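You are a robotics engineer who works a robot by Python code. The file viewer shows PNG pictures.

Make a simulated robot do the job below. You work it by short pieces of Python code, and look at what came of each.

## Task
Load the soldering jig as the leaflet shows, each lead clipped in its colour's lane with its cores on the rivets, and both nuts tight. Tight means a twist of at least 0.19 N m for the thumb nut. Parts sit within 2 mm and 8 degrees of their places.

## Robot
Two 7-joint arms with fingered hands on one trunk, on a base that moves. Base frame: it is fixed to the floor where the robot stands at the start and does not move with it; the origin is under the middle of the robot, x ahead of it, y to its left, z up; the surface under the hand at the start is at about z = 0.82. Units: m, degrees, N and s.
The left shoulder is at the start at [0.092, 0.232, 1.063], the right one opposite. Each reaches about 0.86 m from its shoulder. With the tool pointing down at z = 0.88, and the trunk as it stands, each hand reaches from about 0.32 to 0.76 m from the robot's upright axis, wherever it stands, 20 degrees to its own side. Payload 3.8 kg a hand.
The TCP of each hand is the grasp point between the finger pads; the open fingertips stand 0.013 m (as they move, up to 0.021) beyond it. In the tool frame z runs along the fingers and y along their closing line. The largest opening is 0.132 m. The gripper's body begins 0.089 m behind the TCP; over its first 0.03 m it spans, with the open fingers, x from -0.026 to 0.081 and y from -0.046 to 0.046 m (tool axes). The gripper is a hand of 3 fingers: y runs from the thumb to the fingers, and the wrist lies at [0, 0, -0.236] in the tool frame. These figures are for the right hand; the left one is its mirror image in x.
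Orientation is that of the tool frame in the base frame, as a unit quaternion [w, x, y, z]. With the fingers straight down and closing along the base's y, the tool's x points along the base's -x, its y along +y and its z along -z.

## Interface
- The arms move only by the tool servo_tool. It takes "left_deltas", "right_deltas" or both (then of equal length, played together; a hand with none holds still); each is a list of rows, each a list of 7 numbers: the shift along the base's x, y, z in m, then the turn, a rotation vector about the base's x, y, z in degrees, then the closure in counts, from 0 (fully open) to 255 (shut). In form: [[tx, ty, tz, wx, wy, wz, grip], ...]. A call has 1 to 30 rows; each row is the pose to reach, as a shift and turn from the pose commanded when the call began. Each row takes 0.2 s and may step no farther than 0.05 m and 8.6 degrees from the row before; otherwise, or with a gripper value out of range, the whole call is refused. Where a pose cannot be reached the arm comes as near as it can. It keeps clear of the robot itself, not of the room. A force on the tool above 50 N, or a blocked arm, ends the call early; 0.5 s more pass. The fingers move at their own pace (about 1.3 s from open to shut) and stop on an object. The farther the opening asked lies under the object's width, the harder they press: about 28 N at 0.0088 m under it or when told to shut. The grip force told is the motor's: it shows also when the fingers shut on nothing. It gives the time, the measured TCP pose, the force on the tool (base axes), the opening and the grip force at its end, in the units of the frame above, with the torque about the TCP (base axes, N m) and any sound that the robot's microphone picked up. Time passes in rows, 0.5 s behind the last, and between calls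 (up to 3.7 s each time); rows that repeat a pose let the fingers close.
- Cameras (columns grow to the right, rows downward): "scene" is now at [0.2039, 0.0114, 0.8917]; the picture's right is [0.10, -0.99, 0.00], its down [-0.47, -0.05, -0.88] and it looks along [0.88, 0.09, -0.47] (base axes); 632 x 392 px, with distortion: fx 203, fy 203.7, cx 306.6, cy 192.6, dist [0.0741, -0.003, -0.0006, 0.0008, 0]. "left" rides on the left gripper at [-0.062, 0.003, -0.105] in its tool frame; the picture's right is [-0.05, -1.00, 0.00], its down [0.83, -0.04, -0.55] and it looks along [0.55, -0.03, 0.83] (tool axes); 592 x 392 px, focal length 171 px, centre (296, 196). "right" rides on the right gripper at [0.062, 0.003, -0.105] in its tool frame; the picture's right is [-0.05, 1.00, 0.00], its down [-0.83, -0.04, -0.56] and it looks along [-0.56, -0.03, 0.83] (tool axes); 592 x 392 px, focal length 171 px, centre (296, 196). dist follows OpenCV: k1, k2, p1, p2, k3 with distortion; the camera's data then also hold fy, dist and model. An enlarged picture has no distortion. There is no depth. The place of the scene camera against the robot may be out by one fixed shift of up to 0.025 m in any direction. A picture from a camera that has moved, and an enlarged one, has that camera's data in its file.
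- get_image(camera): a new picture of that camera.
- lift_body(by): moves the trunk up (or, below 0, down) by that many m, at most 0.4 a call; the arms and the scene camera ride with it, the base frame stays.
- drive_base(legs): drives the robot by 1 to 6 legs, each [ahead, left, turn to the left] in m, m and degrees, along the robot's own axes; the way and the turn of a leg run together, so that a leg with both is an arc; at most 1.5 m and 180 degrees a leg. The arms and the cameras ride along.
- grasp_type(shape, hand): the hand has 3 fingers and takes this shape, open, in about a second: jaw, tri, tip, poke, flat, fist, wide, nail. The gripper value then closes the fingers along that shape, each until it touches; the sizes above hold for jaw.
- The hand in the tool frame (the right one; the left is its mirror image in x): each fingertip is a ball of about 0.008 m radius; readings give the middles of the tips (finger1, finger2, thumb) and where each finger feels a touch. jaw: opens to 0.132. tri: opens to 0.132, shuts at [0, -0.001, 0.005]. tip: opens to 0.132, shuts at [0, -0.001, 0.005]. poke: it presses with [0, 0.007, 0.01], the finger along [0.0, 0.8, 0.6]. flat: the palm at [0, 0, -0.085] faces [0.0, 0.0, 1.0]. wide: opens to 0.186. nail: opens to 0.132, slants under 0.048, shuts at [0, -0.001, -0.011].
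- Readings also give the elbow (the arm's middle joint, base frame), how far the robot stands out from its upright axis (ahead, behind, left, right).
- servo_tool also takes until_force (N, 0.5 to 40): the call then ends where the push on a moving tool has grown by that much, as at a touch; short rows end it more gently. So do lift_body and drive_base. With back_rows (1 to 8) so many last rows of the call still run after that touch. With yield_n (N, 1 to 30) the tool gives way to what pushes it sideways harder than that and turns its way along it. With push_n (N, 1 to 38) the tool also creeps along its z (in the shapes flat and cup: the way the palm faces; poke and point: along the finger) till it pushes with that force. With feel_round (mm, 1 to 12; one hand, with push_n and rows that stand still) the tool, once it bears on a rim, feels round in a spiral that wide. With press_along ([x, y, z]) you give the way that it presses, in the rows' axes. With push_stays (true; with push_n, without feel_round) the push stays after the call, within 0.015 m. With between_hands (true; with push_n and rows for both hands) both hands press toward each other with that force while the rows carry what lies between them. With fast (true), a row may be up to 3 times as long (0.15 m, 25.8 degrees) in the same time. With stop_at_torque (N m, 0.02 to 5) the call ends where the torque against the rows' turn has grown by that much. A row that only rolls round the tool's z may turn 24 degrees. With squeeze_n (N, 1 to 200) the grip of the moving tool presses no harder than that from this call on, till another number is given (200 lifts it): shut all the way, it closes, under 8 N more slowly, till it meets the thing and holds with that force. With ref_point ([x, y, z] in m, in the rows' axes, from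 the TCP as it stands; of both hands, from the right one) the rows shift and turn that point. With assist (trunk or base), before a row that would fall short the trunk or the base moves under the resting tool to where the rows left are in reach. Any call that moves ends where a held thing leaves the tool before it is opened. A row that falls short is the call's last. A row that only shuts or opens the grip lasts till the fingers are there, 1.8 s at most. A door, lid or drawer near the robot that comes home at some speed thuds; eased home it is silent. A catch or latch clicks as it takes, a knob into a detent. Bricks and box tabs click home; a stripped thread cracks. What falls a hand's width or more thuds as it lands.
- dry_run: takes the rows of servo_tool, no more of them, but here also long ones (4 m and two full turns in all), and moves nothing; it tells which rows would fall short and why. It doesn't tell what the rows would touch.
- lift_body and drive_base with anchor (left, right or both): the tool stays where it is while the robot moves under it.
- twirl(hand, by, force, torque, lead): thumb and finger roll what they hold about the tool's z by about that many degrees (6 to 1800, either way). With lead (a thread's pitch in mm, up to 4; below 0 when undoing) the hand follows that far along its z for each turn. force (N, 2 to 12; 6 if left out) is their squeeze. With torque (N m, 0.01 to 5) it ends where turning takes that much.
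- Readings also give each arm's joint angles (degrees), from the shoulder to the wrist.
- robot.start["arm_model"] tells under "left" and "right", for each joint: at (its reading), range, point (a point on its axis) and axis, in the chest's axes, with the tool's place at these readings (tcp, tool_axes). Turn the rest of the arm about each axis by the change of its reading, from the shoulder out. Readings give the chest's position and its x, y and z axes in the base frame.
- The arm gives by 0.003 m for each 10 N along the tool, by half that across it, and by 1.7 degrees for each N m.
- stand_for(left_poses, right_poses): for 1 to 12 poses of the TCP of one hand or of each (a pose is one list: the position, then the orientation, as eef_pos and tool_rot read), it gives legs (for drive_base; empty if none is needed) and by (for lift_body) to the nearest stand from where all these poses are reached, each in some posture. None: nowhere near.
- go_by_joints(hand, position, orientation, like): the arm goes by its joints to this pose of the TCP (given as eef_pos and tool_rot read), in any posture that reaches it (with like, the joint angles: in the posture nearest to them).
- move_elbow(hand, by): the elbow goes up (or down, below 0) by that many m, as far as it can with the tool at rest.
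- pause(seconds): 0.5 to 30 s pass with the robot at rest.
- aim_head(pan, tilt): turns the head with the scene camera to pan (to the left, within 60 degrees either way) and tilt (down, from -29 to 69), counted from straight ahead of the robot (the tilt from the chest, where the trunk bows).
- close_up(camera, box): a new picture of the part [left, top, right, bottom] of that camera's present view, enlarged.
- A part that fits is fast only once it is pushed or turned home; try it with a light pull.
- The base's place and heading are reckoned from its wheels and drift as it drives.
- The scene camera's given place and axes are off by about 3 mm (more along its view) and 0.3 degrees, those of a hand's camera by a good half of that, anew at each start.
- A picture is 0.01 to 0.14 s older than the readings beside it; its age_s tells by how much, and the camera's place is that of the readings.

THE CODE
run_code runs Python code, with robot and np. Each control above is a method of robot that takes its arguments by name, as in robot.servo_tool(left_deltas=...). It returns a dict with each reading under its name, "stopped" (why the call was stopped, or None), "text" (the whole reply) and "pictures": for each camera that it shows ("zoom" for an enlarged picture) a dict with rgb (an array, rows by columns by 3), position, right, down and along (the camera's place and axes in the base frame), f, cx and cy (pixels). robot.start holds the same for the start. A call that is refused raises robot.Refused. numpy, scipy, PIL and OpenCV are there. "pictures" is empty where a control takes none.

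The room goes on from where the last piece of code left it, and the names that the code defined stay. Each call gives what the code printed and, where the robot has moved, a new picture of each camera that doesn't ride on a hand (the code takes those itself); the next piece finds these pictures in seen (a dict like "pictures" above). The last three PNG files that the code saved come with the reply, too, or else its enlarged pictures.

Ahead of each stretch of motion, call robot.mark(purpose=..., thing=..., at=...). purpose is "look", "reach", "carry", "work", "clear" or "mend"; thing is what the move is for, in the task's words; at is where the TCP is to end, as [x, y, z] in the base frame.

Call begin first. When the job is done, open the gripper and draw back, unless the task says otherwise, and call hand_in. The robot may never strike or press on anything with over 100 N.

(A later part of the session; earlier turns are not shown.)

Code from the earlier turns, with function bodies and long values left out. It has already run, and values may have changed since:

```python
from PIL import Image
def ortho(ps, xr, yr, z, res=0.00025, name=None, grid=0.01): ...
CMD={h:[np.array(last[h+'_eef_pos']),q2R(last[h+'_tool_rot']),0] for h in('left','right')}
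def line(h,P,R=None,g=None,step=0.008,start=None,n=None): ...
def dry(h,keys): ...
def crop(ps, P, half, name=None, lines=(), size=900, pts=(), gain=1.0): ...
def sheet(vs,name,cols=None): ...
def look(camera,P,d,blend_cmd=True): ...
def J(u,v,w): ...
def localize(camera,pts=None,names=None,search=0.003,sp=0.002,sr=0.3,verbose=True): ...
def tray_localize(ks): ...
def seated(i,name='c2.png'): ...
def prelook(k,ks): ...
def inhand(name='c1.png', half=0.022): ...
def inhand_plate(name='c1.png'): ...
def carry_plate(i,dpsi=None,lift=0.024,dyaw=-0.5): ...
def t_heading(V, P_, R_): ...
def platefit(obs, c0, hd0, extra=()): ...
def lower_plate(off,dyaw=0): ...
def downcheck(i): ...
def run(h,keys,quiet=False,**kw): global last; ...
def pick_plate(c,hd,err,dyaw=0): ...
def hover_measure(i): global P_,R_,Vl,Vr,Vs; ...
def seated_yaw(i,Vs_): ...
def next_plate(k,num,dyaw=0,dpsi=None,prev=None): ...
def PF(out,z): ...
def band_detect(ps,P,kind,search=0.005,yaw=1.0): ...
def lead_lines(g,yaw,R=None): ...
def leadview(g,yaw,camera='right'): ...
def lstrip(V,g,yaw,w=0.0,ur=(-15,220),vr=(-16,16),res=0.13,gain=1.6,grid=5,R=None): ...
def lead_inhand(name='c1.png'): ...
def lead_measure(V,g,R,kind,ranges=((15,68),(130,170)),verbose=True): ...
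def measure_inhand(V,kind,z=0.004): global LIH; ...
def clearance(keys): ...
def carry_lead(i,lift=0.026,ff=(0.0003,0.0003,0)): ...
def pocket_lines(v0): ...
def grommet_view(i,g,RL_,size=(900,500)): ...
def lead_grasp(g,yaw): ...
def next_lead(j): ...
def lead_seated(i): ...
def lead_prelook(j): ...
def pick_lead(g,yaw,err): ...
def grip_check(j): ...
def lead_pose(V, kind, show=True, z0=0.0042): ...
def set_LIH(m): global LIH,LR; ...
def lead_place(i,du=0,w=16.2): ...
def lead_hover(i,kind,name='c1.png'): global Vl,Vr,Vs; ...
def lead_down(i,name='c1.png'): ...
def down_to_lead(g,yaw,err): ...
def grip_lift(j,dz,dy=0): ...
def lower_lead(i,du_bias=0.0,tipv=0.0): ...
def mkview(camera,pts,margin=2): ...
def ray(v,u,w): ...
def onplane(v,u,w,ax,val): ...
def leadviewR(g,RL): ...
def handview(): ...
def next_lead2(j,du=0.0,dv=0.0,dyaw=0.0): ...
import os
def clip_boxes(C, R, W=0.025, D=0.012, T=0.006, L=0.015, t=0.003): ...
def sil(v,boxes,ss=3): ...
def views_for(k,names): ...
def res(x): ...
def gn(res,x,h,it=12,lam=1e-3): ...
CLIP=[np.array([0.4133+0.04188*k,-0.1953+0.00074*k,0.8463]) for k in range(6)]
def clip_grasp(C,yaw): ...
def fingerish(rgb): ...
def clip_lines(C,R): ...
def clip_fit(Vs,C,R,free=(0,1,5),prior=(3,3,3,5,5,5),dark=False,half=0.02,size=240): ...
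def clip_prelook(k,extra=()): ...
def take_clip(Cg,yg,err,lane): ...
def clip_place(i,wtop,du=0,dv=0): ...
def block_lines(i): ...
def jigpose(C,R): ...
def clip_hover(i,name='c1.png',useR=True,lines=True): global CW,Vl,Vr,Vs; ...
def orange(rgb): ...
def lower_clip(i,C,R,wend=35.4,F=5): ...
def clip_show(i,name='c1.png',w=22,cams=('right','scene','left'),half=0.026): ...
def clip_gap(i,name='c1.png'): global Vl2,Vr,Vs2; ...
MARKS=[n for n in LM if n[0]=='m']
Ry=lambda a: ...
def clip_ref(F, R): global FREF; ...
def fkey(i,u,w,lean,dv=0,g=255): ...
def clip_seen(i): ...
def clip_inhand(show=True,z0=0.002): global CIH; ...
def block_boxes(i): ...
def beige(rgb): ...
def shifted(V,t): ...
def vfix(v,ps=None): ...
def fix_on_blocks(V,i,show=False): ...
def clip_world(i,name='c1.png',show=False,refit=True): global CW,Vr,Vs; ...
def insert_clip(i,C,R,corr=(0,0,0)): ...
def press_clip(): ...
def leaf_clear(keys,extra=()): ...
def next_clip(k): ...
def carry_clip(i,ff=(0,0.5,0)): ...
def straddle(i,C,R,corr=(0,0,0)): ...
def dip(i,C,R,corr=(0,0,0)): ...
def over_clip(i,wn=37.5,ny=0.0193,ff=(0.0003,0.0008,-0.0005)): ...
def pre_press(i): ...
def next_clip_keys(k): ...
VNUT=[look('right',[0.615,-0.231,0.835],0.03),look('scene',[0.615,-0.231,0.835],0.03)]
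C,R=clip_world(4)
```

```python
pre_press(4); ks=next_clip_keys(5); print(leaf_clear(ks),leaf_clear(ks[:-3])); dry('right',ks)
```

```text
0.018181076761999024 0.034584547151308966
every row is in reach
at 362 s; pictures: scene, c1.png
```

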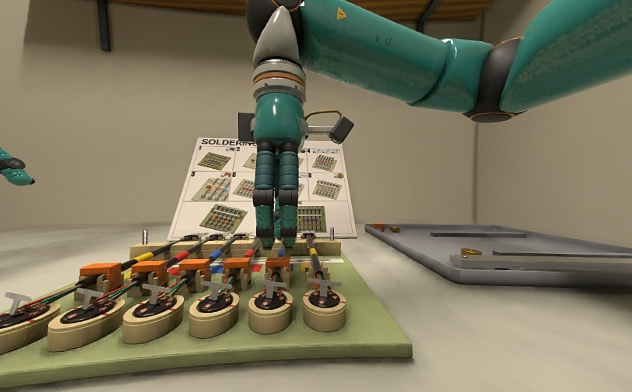

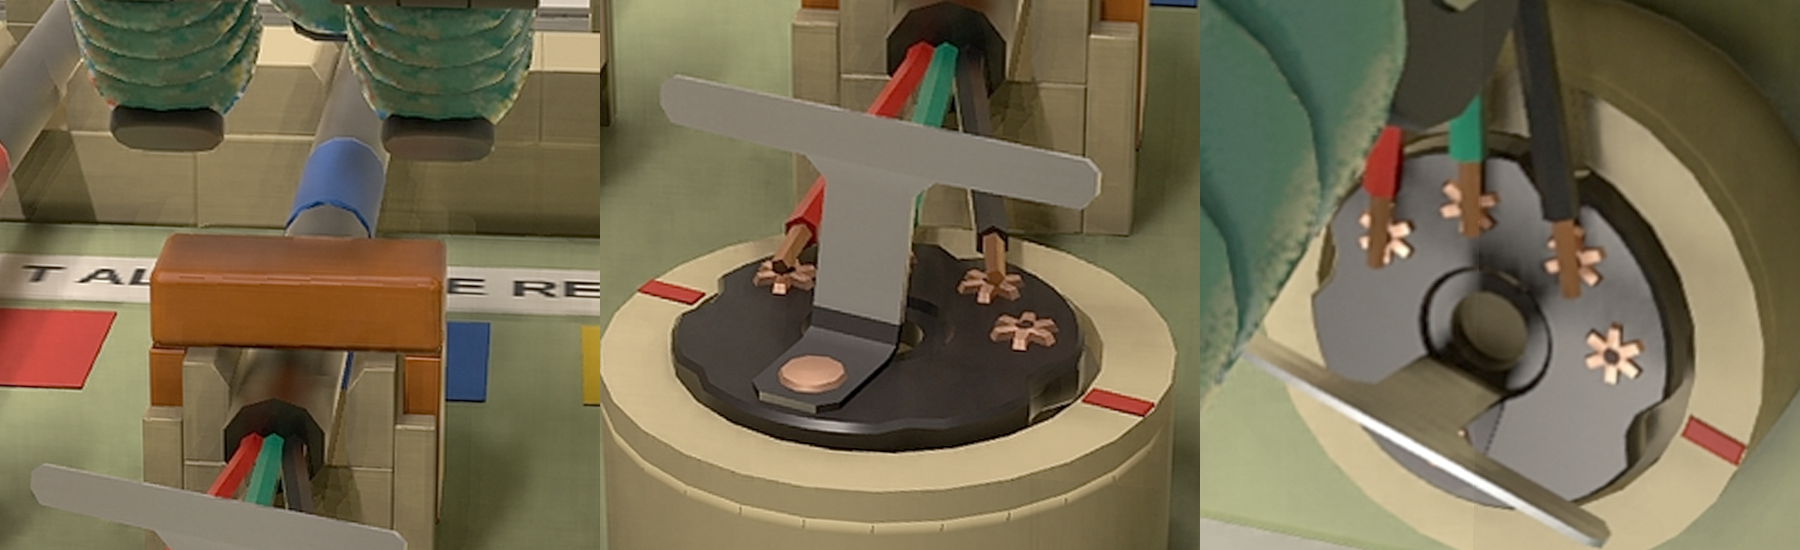

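```python
ims=[]
for ps in (vfix(VNUT[0]),vfix('R0'),vfix('R1')):
    ortho(ps,(0.595,0.67),(-0.25,-0.15),0.8445,0.00017,name='tmp.png',grid=0.01); ims.append(Image.open('tmp.png').copy())
S=Image.new('RGB',(sum(i.size[0] for i in ims),ims[0].size[1])); x=0
for i in ims: S.paste(Image.fromarray((255*(np.asarray(i)/255.)**0.7).astype('uint8')),(x,0)); x+=i.size[0]
S.save('c1.png'); os.remove('tmp.png'); print(vfix(VNUT[0])[0]['position'])
Vq=look('scene',[0.63,-0.2,0.835],0.05)
crop(vfix(Vq),[0.63,-0.2,0.837],0.055,'c2.png',size=(1500,600),gain=1.6,lines=[np.array([[x,-0.15,0.8445],[x-0.0023*-1,-0.25,0.8445]]) for x in (0.64,0.65,0.66)]);
```

```text
[ 0.5788049  -0.25707392  0.97806199]
at 362 s; pictures: c1.png, c2.png
```

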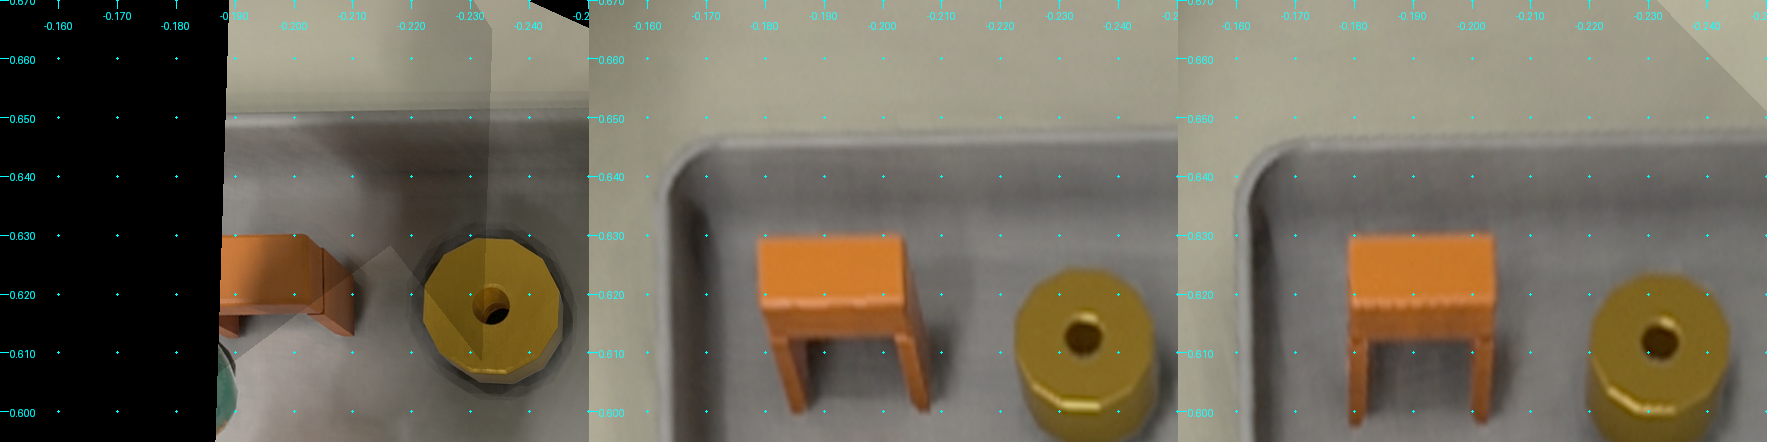

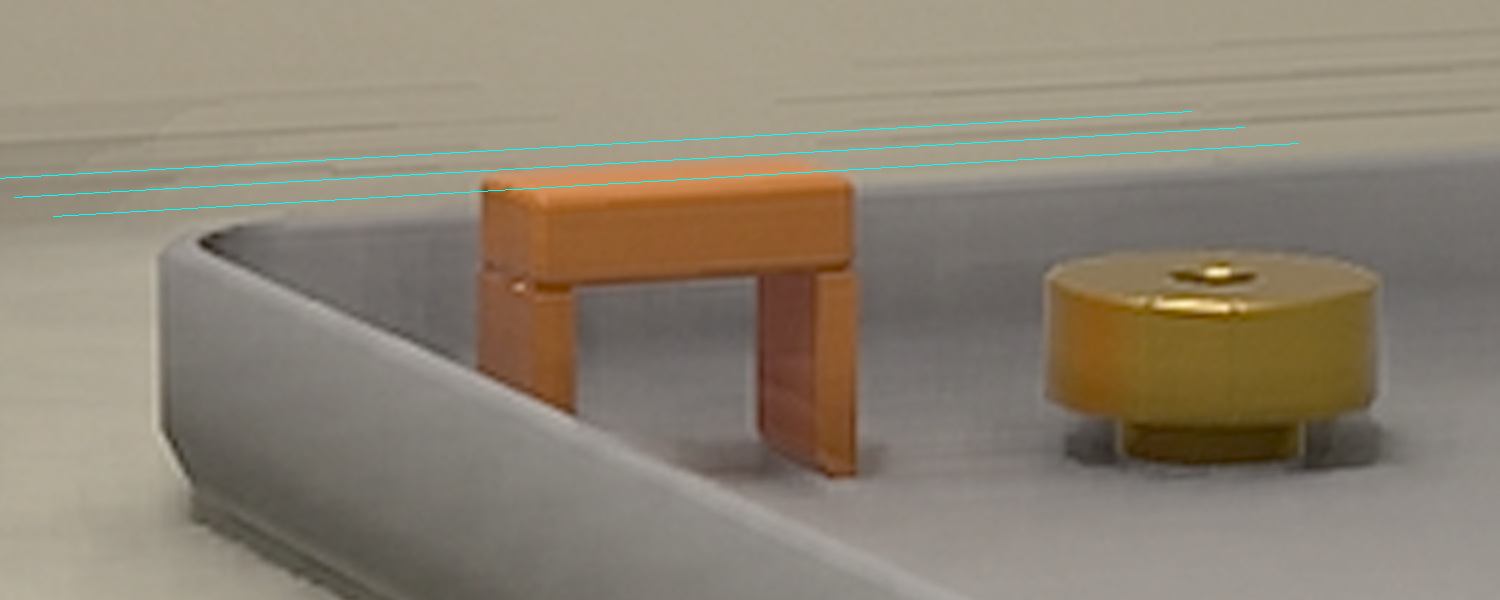

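```python
def press_clip():
    Pc,Rc,_=CMD['right']
    r=run('right',[(Pc-[0,0,d],Rc,214) for d in (0.004,0.008,0.0103,0.0122,0.014,0.0155,0.0165)],until_force=22); return 'snap' in r['text']
ok=press_clip(); print(ok)
if ok:
    CLIP[5]=np.array([0.6233,-0.1912,0.847]); keys=next_clip_keys(5); n=len(keys)
    keys=[(P,R,214 if k<3 else 224) for k,(P,R,g) in enumerate(keys)]
    robot.mark(purpose="reach", thing="clip", at=(keys[-1][0]-[0,0,0.022]).tolist()); run('right',keys)
```

```text
t 364.0 stop: None | pos [0.3163 0.0419 0.8741] err mm [-0.2  0.4  6.4] rot err [ 0.4  0.2 -0.1] F [-2.0, 0.0, 12.6] M [0.02, 0.22, -0.02] w 0.0212 gf 0.0
   tips [[0.0116, 0.0174, 0.0049], [-0.0118, 0.0183, 0.0048], [-0.0004, -0.0202, 0.0044]] q [108.4, 60.9, -61.5, 120.5, -83.2, 96.8, 103.4]
   > right_touch: [[0.0109, 0.0175, 0.0149], [-0.0093, 0.0162, 0.0148], -]
   > right joints allow a turn about the tool's z of: [70.0, -270.0]
   > heard: snap
True
t 367.2 stop: None | pos [ 0.6248 -0.1921  0.8694] err mm [ 1.5 -1.2 -1.2] rot err [0.2 0.1 0.2] F [0.7, 0.2, 0.2] M [-0.02, 0.02, -0.02] w 0.0164 gf 0.1
   tips [[0.0126, 0.0155, 0.0077], [-0.0122, 0.0163, 0.0049], [0.0007, -0.0181, 0.0037]] q [103.0, 70.1, -60.4, 54.1, -92.4, 97.0, 26.6]
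   > right joints allow a turn about the tool's z of: [140.0, -200.0]
at 367 s; pictures: scene
```

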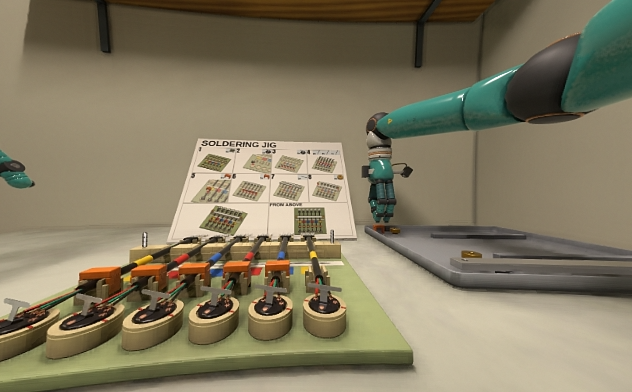

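```python
Cg,yg,err=clip_prelook(5,clip_seen(4))
VNUT+=[look('right',[0.625,-0.21,0.835],0.04),look('scene',[0.615,-0.231,0.835],0.03)]
ortho(vfix(VNUT[2]),(0.595,0.67),(-0.25,-0.15),0.841,0.00012,name='c2.png',grid=0.01);
```

```text
tool-cmd [-0.2  -0.26 -0.48] 0.2
fit {'x': -0.17, 'y': 1.02, 'rz': -0.04} rms 0.052
[ 0.62310255 -0.19018095  0.847     ] 1.2627315807891142
at 367 s; pictures: c1.png, c2.png
```

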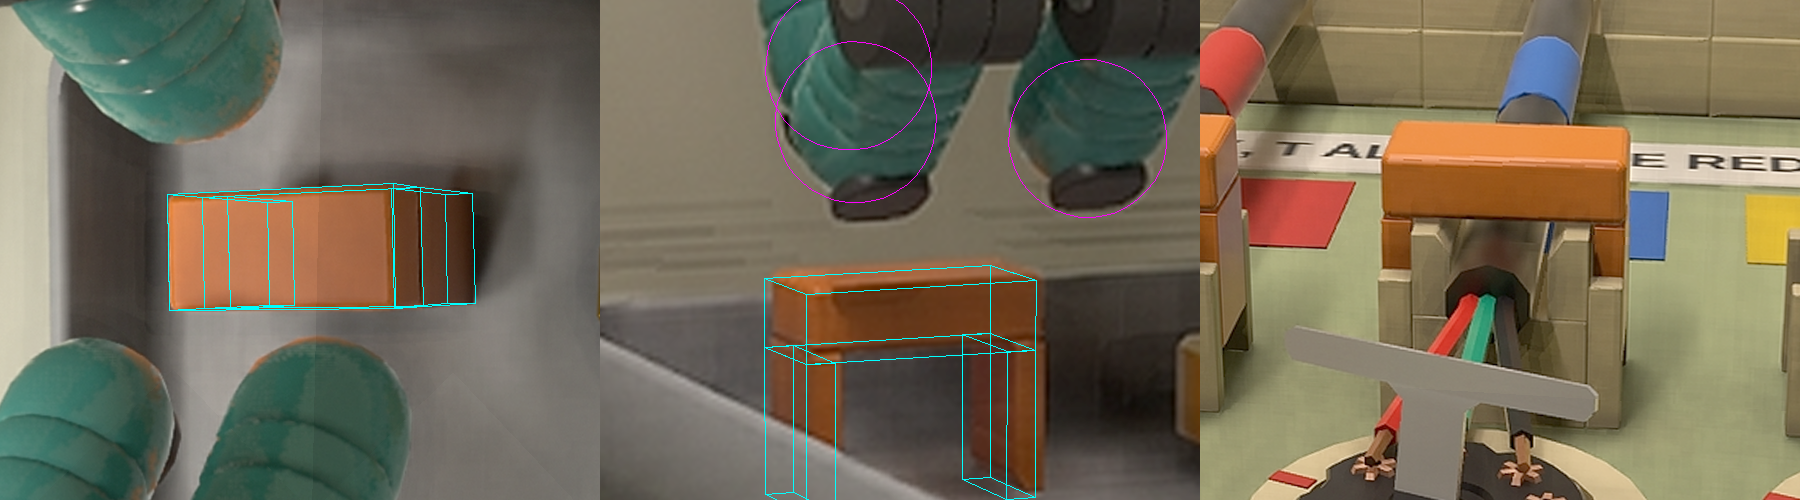

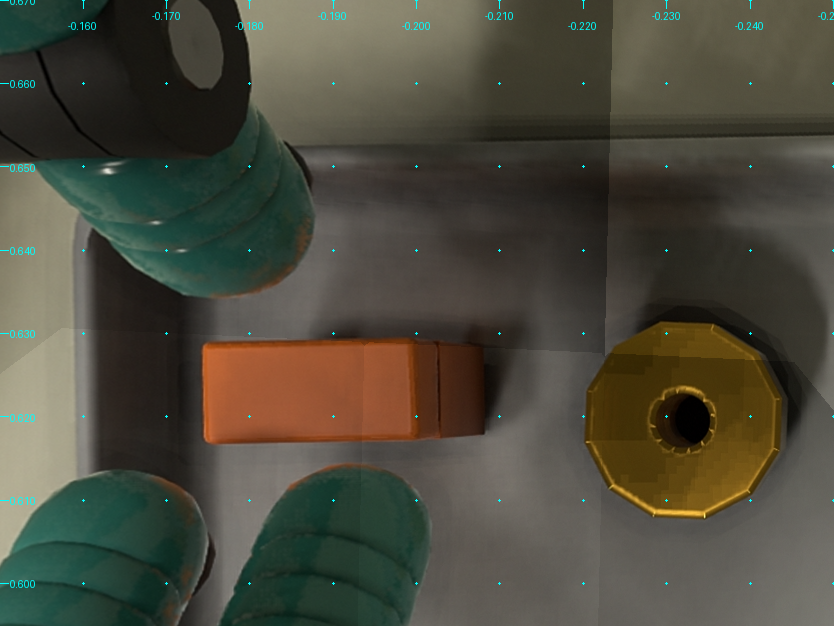

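```python
Pg,Rg=clip_grasp(Cg+[0,-0.0004,0.0006],yg); Pg=Pg+[-0.0002,0,0.0004]; Pb=Pg+[-0.0009,0,0]
keys=line('right',Pb+[0,0,0.012],Rg,n=2); keys+=line('right',Pb,Rg,start=keys[-1],n=3)
r=run('right',keys,until_force=3)
if not r['stopped']:
    run('right',[(Pg,Rg,255)]*2,squeeze_n=7)
    robot.mark(purpose="carry", thing="clip to its lane", at=J(55.25,-105,34).tolist())
    run('right',line('right',Pg+[0,0,0.014],n=2))
```

```text
t 368.6 stop: None | pos [ 0.6229 -0.1898  0.8507] err mm [0.7 0.5 1.1] rot err [ 0.2 -0.1 -0.1] F [0.3, 0.1, -0.5] M [0.03, -0.02, 0.04] w 0.0164 gf 0.0
   tips [[0.0126, 0.0155, 0.0077], [-0.0122, 0.0163, 0.0049], [0.0007, -0.0181, 0.0037]] q [100.9, 69.9, -60.4, 55.3, -92.3, 95.0, 27.9]
   > right joints allow a turn about the tool's z of: [140.0, -200.0]
t 369.8 stop: None | pos [ 0.6251 -0.1891  0.8513] err mm [2.  1.2 1.7] rot err [ 0.2 -0.1 -0.1] F [0.4, 0.4, 0.2] M [0.01, 0.03, -0.02] w 0.0073 gf 7.4
   tips [[0.0112, 0.0111, 0.0057], [-0.0117, 0.0115, 0.0055], [0.0002, -0.0136, 0.0042]] q [101.0, 69.7, -60.4, 54.9, -92.4, 94.9, 27.7]
   > right_touch: [[0.0113, 0.0048, 0.0042], [-0.0113, 0.0053, 0.005], [0.0006, -0.0071, 0.0034]]
   > right joints allow a turn about the tool's z of: [140.0, -200.0]
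t 370.6 stop: None | pos [ 0.6235 -0.1894  0.8645] err mm [0.4 0.9 0.9] rot err [ 0.2 -0.1 -0.1] F [0.9, 0.1, -0.2] M [0.0, 0.01, 0.0] w 0.0073 gf 7.0
   tips [[0.0112, 0.0111, 0.0057], [-0.0117, 0.0115, 0.0055], [0.0002, -0.0136, 0.0042]] q [102.4, 70.0, -60.3, 54.7, -92.4, 96.5, 27.6]
   > right_touch: [[0.0104, 0.0045, 0.0052], [-0.0115, 0.0055, 0.0051], [-0.0006, -0.0073, 0.0034]]
   > right joints allow a turn about the tool's z of: [140.0, -200.0]
at 371 s; pictures: scene
```

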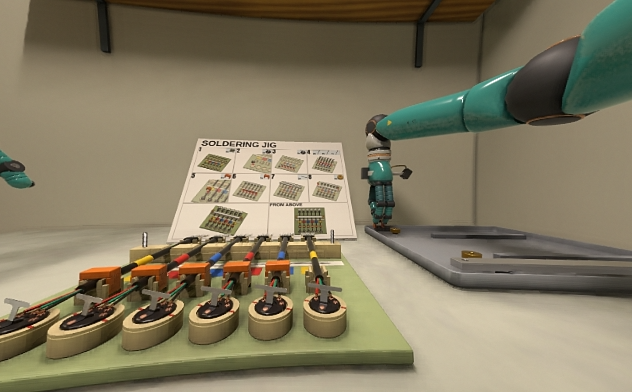

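```python
clip_inhand(z0=0.0018); keys=carry_clip(5,ff=(0.3,0.0,0)); print(leaf_clear(keys[2:]))
```

```text
fit {'x': 0.9, 'y': -2.31, 'z': -0.5, 'rx': 1.07, 'ry': -1.82, 'rz': -0.1} rms 0.100
in hand mm [ 2.31 -1.1   2.3 ]
14 leaflet 0.02 [[366.0, -304.0, 37.0], [345.0, -305.0, 46.0], [311.0, -299.0, 59.0], [277.0, -285.0, 68.0], [245.0, -267.0, 74.0], [214.0, -247.0, 78.0], [184.0, -224.0, 81.0], [155.0, -201.0, 82.0], [127.0, -176.0, 81.0], [100.0, -150.0, 78.0], [74.0, -124.0, 73.0], [60.0, -109.0, 66.0], [54.0, -103.0, 56.0], [54.0, -103.0, 49.0]]
0.0425601622415909
at 371 s; pictures: c1.png
```

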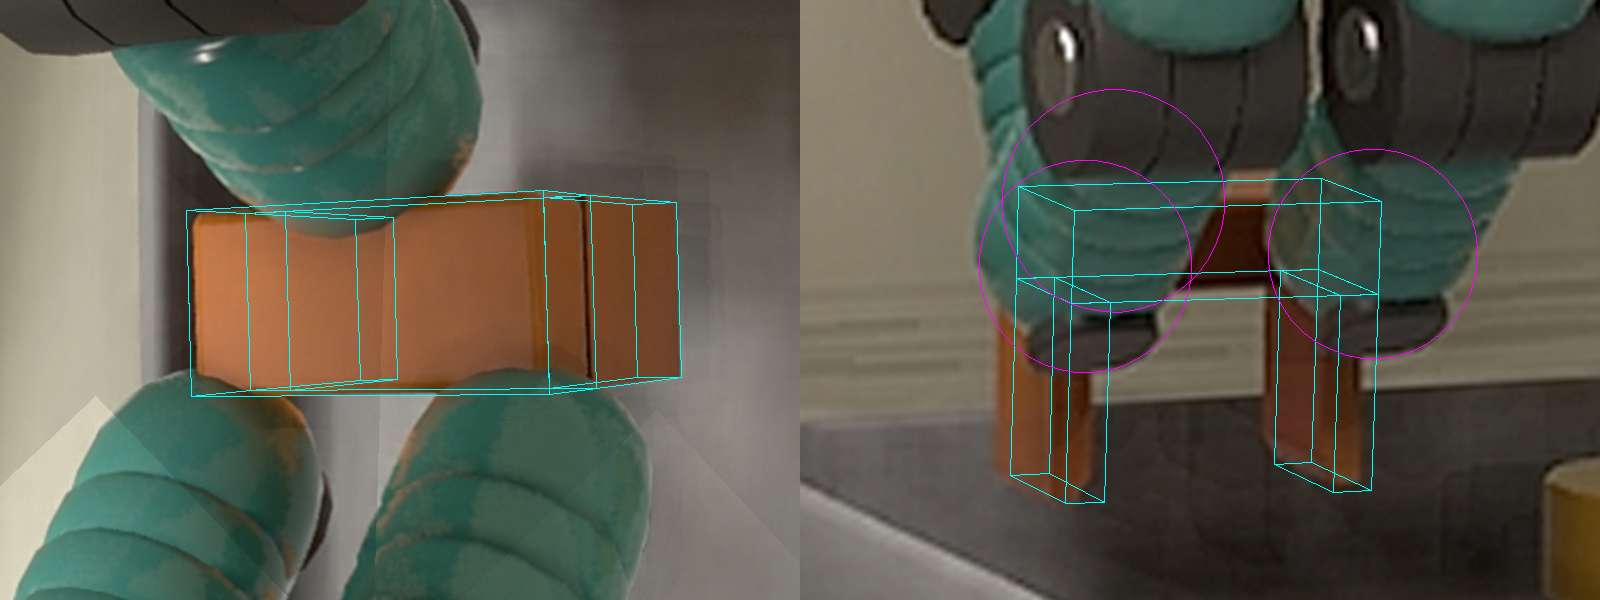

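```python
Pc,Rc,_=CMD['right']; P1=np.array([Pc[0]-0.012,Pc[1],0.8494])
robot.mark(purpose='mend',thing='clip',at=P1.tolist())
keys=[(Pc+[-0.008,0,-0.004],Rc,255),(P1+[0,0,0.004],Rc,255),(P1+[0,0,0.001],Rc,255),(P1,Rc,255),(P1,Rc,222)]
P2=P1+[0.0005,-0.0016,-0.0012]; keys+=[(P2,Rc,222)]
run('right',keys);
```

```text
t 372.8 stop: None | pos [ 0.6115 -0.191   0.848 ] err mm [-0.1  0.9 -0.2] rot err [ 0.2 -0.1 -0.1] F [-1.0, 0.7, -0.2] M [-0.01, 0.0, -0.02] w 0.0161 gf 0.0
   tips [[0.012, 0.0173, 0.0061], [-0.0115, 0.0175, 0.0061], [-0.0004, -0.0177, 0.0045]] q [99.1, 72.4, -59.7, 60.6, -91.4, 94.5, 30.5]
   > right joints allow a turn about the tool's z of: [140.0, -200.0]
at 373 s; pictures: scene
```

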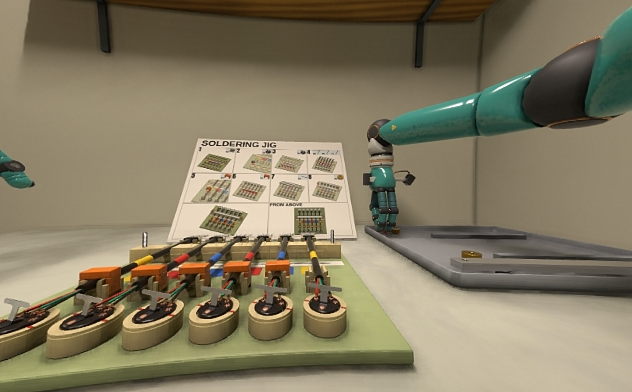

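```python
clip_inhand(z0=0.0016)
```

```text
fit {'x': 1.52, 'y': -0.32, 'z': -0.07, 'rx': 0.24, 'ry': -0.63, 'rz': 0.54} rms 0.050
in hand mm [ 0.32 -1.72  1.67]
at 373 s; pictures: c1.png
```

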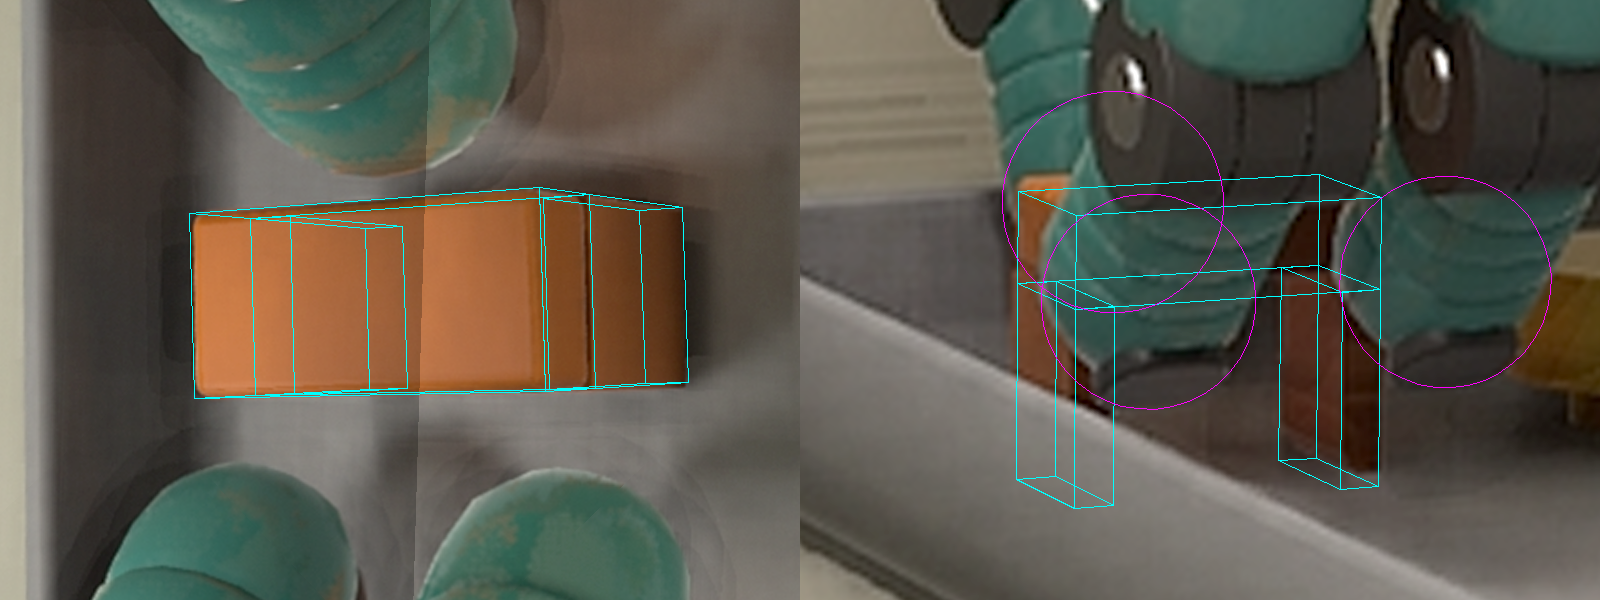

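```python
Pc,Rc,_=CMD['right']; P1=Pc+[0.0014,-0.0002,0]
run('right',[(P1,Rc,222),(P1,Rc,255),(P1,Rc,255)],squeeze_n=7)
robot.mark(purpose="carry", thing="clip to its lane", at=J(55.25,-105,34).tolist())
run('right',line('right',P1+[0,0,0.014],n=2));
```

```text
t 374.1 stop: None | pos [ 0.6125 -0.1927  0.8473] err mm [-0.5 -0.6 -0.9] rot err [ 0.2 -0.1 -0.1] F [0.7, 0.6, 0.3] M [-0.01, 0.02, -0.01] w 0.0071 gf 6.8
   tips [[0.0126, 0.0115, 0.0053], [-0.0113, 0.0124, 0.0052], [0.0006, -0.0128, 0.0037]] q [99.3, 72.1, -59.8, 59.9, -91.5, 94.6, 30.1]
   > left_mean force: [-0.06, 0.19, -0.16]
   > right_mean force: [-0.01, -0.31, 0.12]
   > right_touch: [[0.0117, 0.0054, 0.0048], [-0.0115, 0.0059, 0.0053], [-0.0001, -0.0057, 0.0039]]
   > right joints allow a turn about the tool's z of: [140.0, -200.0]
t 374.9 stop: None | pos [ 0.613  -0.1928  0.8637] err mm [-0.  -0.7  1.5] rot err [ 0.2 -0.1 -0.1] F [-0.3, 0.6, 0.3] M [0.0, -0.03, -0.01] w 0.0064 gf 6.9
   tips [[0.0126, 0.0115, 0.0053], [-0.0113, 0.0124, 0.0052], [0.0006, -0.0128, 0.0037]] q [100.7, 72.4, -59.6, 59.6, -91.5, 96.2, 29.9]
   > right_touch: [[0.0122, 0.0062, 0.0051], [-0.011, 0.0058, 0.0047], [0.0003, -0.0063, 0.0048]]
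   > right joints allow a turn about the tool's z of: [140.0, -200.0]
at 375 s; pictures: scene
```

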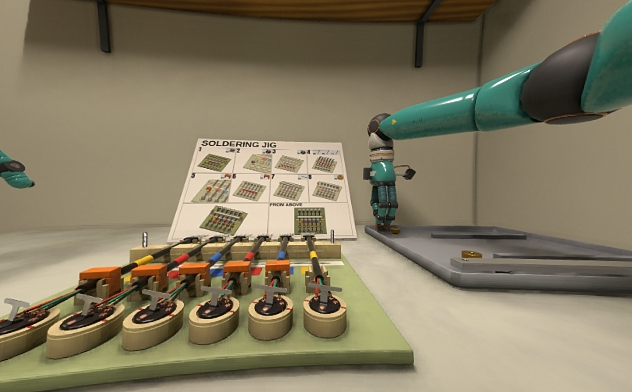

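```python
clip_inhand(z0=0.0016); keys=carry_clip(5,ff=(0.3,0.0,0))
```

```text
fit {'x': 0.13, 'y': 0.42, 'z': 0.04, 'rx': 0.25, 'ry': -0.82, 'rz': -0.49} rms 0.045
in hand mm [-0.42 -0.33  1.56]
14 leaflet 0.021 [[356.0, -306.0, 36.0], [336.0, -306.0, 45.0], [303.0, -299.0, 58.0], [271.0, -285.0, 67.0], [240.0, -267.0, 73.0], [210.0, -246.0, 77.0], [181.0, -224.0, 80.0], [153.0, -201.0, 81.0], [126.0, -177.0, 80.0], [100.0, -152.0, 77.0], [74.0, -126.0, 72.0], [60.0, -111.0, 65.0], [55.0, -105.0, 56.0], [55.0, -105.0, 49.0]]
at 375 s; pictures: c1.png
```

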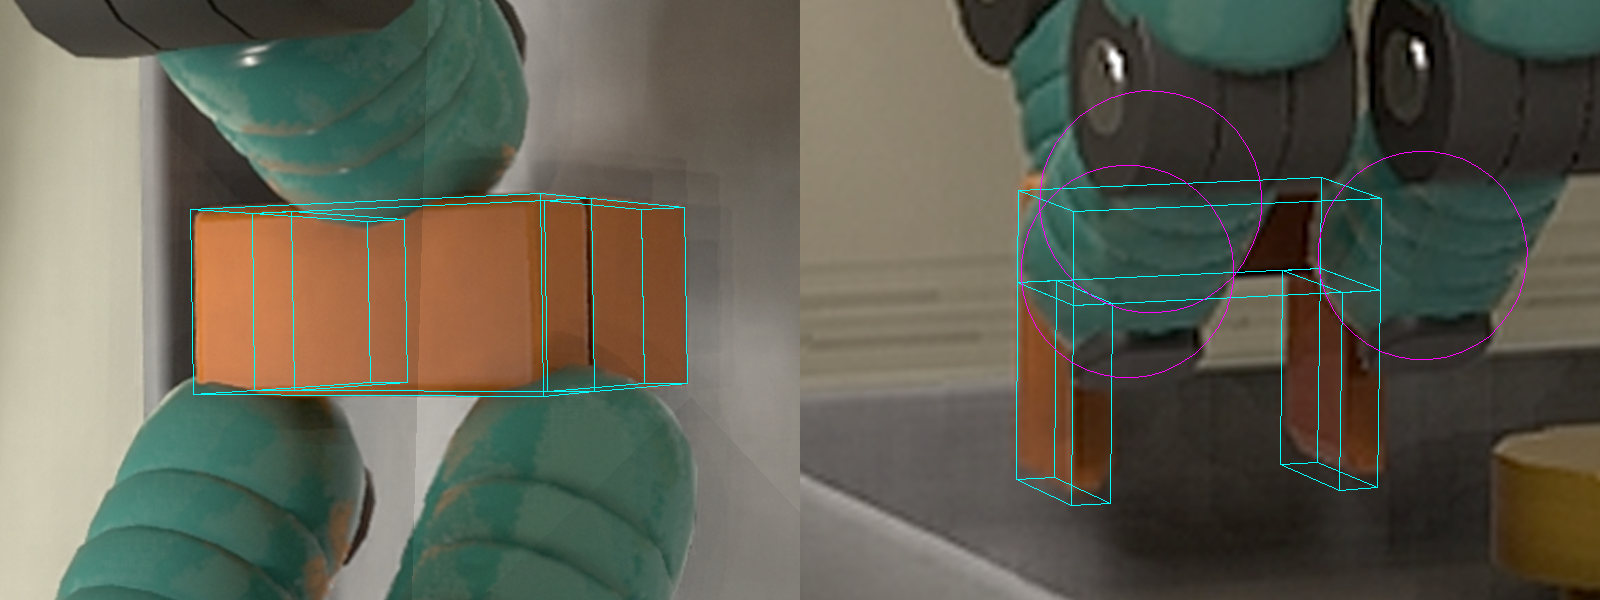

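```python
run('right',keys);
```

```text
t 378.4 stop: None | pos [ 0.2993 -0.0032  0.8806] err mm [ 1.6 -0.9 -0.2] rot err [-0.  -0.  -0.1] F [-0.6, -0.6, 0.5] M [0.01, -0.03, 0.02] w 0.0064 gf 7.3
   tips [[0.0126, 0.0115, 0.0053], [-0.0113, 0.0124, 0.0052], [0.0006, -0.0128, 0.0037]] q [108.3, 67.4, -58.9, 134.1, -85.2, 98.9, 110.1]
   > right_touch: [[0.0113, 0.0059, 0.0049], [-0.0106, 0.0061, 0.0046], [0.0002, -0.0062, 0.0049]]
   > right joints allow a turn about the tool's z of: [60.0, -280.0]
at 378 s; pictures: scene
```

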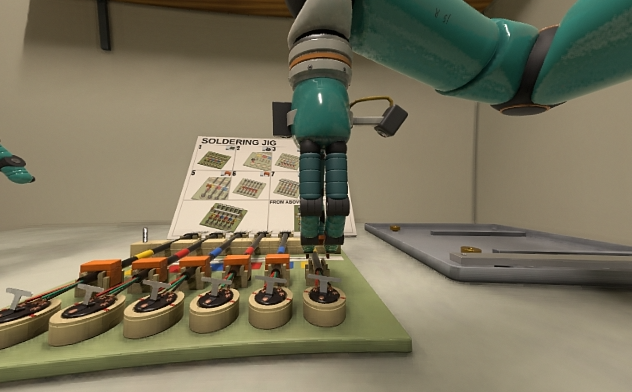

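```python
C,R=clip_world(5)
```

```text
scene 8 of 8 med 0.04 [-0.47  0.01 -0.18] [ 0.03  0.12 -0.08]
camera shift on blocks [-0.24 -0.11 -0.62] rms 0.325
tool-cmd [ 0.36 -0.21 -0.44]
by the hand [  55.7 -105.2   46.7] [  58.8 -105.2   24.9] [-0.01 -8.03 -0.21] front edge [  52.9 -105.2   24.1]
at 378 s; pictures: c1.png
```

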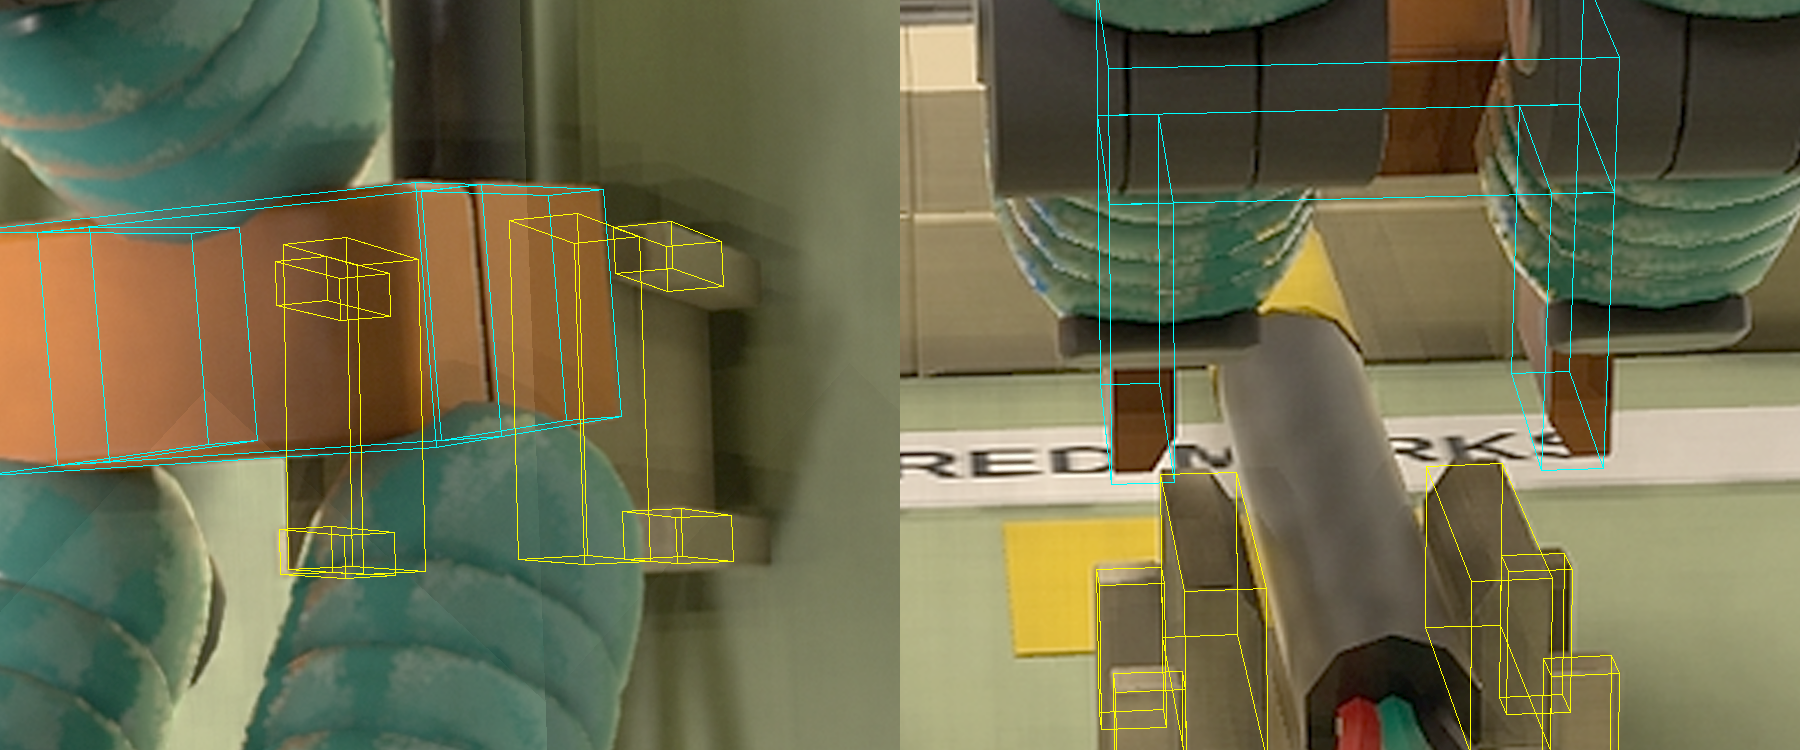

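```python
straddle(5,C,R,(0.2,-0.5,0.55));
```

```text
t 379.3 stop: None | pos [ 0.2965 -0.0011  0.872 ] err mm [ 1.   0.5 -1.1] rot err [ 0.1 -0.1 -0. ] F [-0.5, 0.2, -0.9] M [-0.02, 0.04, -0.04] w 0.0064 gf 6.6
   tips [[0.0126, 0.0115, 0.0053], [-0.0113, 0.0124, 0.0052], [0.0006, -0.0128, 0.0037]] q [107.6, 66.9, -59.4, 134.7, -86.4, 98.5, 110.5]
   > right_touch: [[0.0121, 0.0058, 0.0049], [-0.011, 0.0056, 0.0051], [-0.0001, -0.0066, 0.0047]]
   > right joints allow a turn about the tool's z of: [60.0, -280.0]
at 379 s; pictures: scene
```

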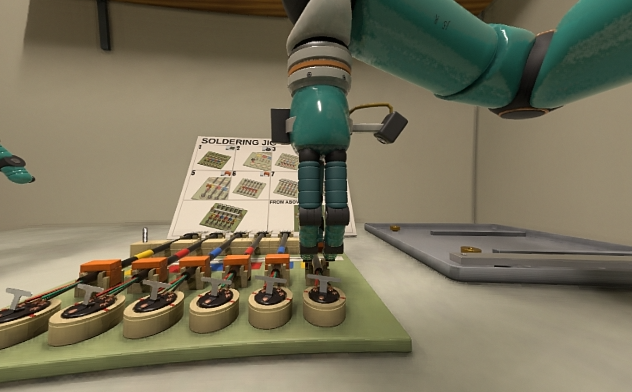

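```python
C,R=clip_world(5)
```

```text
scene 8 of 8 med 0.04 [-0.45 -0.   -0.19] [ 0.03  0.13 -0.08]
camera shift on blocks [-0.48  0.15 -0.38] rms 0.278
tool-cmd [-0.13 -0.01 -0.19]
by the hand [  53.1 -104.3   39.2] [  56.2 -104.3   17.4] [ 0.02 -8.12  0.28] front edge [  50.3 -104.3   16.6]
at 379 s; pictures: c1.png
```

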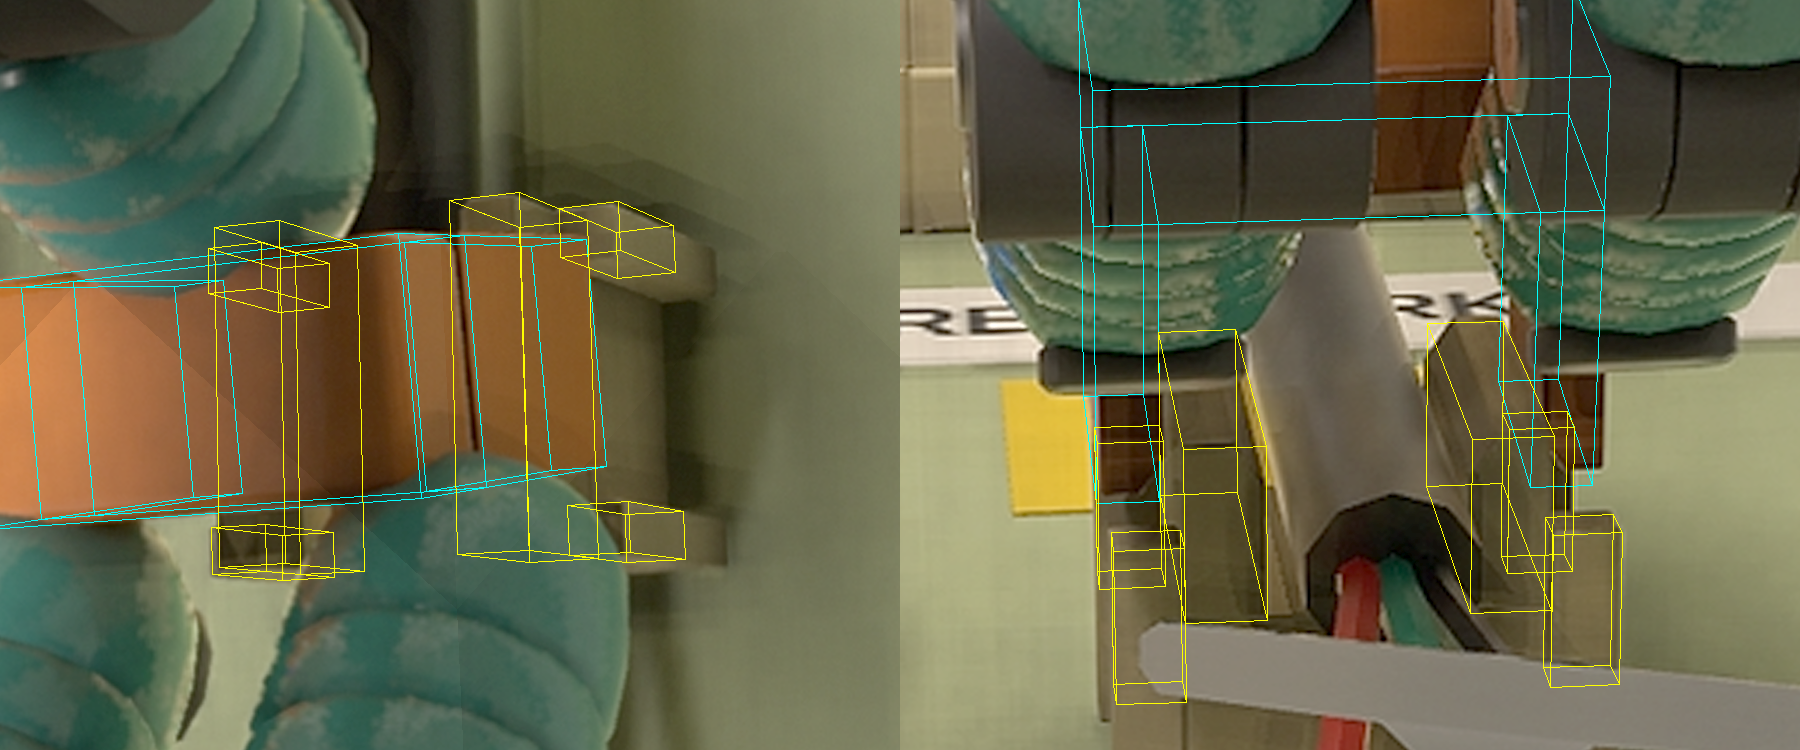

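```python
dip(5,C,R,(0.0,-0.4,0.6));
```

```text
t 380.6 stop: None | pos [ 0.2966 -0.0018  0.8695] err mm [0.1 0.1 0.5] rot err [ 0.4 -0.2 -0.2] F [1.3, 0.9, -0.2] M [-0.04, -0.02, -0.01] w 0.0064 gf 7.4
   tips [[0.0126, 0.0115, 0.0053], [-0.0113, 0.0124, 0.0052], [0.0006, -0.0128, 0.0037]] q [105.1, 68.1, -58.1, 129.8, -81.2, 96.6, 105.1]
   > right_touch: [[0.0114, 0.0058, 0.0055], [-0.0112, 0.0067, 0.0052], [-0.0003, -0.0062, 0.005]]
   > right joints allow a turn about the tool's z of: [70.0, -270.0]
at 381 s; pictures: scene
```

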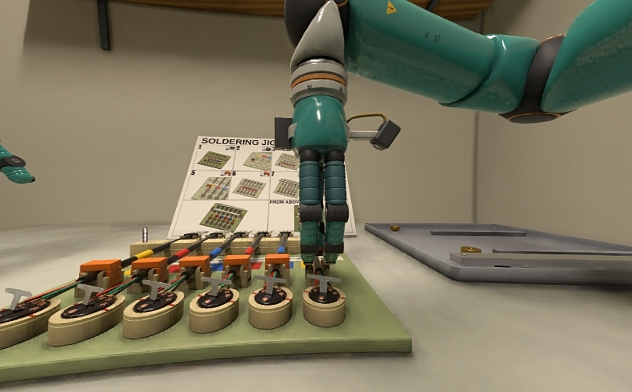

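```python
clip_gap(5)
```

```text
at 381 s; pictures: c1.png
```

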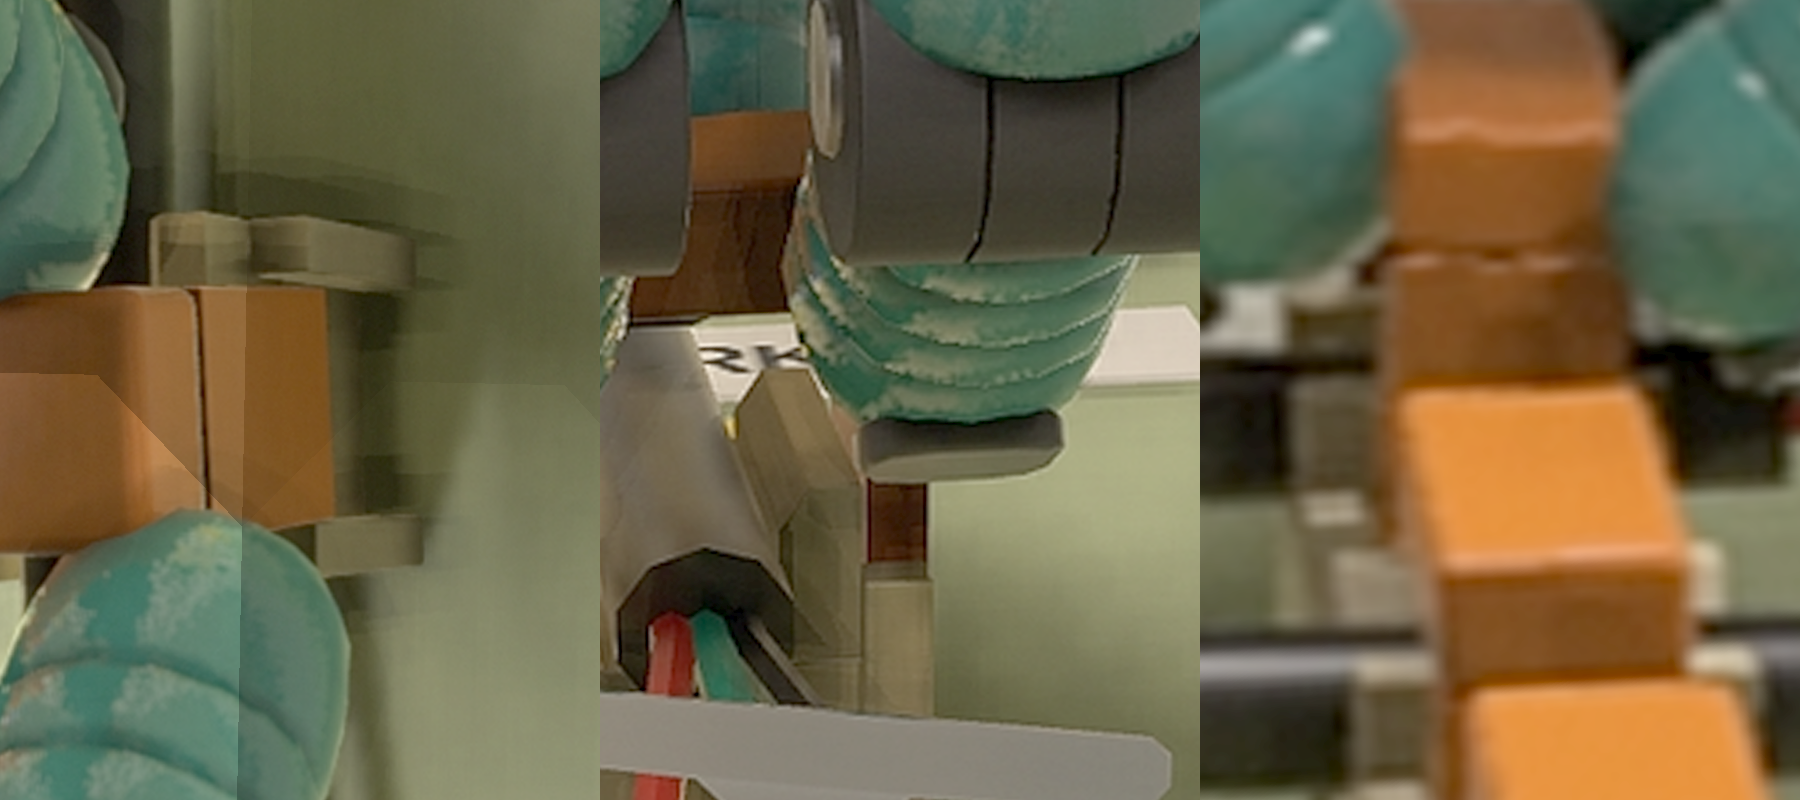

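```python
run('right',over_clip(5));
```

```text
t 382.9 stop: None | pos [ 0.3199 -0.0019  0.8844] err mm [ 2.3 -1.4  0.2] rot err [-0.1  0.1 -0.1] F [0.6, 0.1, 0.5] M [0.03, 0.01, 0.02] w 0.0181 gf 0.1
   tips [[0.0119, 0.0189, 0.0062], [-0.0119, 0.0193, 0.0055], [0.0002, -0.0202, 0.0045]] q [106.2, 68.6, -57.2, 125.5, -80.3, 98.4, 101.1]
   > right joints allow a turn about the tool's z of: [70.0, -270.0]
at 383 s; pictures: scene
```

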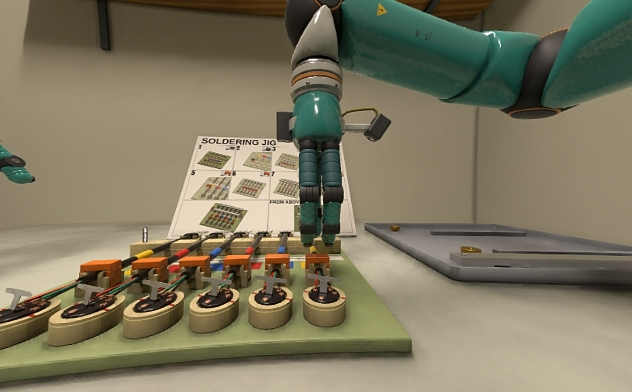

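```python
pre_press(5)
VSl=localize('scene',names=MARKS,sp=0.002,sr=0.3)
VB=mkview('scene',[np.array([x,y,zz]) for x in (0.33,0.38) for y in (-0.52,-0.17) for zz in (0.82,0.85)]); VB['d']=VSl['d']
sheet([crop(vfix(VB),[0.355,y,0.835],h,size=(900,330),gain=1.4) for y,h in ((-0.215,0.045),(-0.30,0.045),(-0.39,0.04),(-0.48,0.035))],'c2.png',2)
ims=[]
for n in ('R0','R1'):
    ortho(vfix(n),(0.325,0.39),(-0.53,-0.16),0.84,0.00021,name='tmp.png'); ims.append(Image.open('tmp.png').copy())
S=Image.new('RGB',(ims[0].size[0],sum(i.size[1] for i in ims)))
for k,i in enumerate(ims): S.paste(i,(0,k*i.size[1]))
S.save('c3.png'); os.remove('tmp.png')
```

```text
scene 8 of 8 med 0.04 [-0.48  0.03 -0.2 ] [ 0.03  0.13 -0.08]
at 383 s; pictures: c1.png, c2.png, c3.png
```

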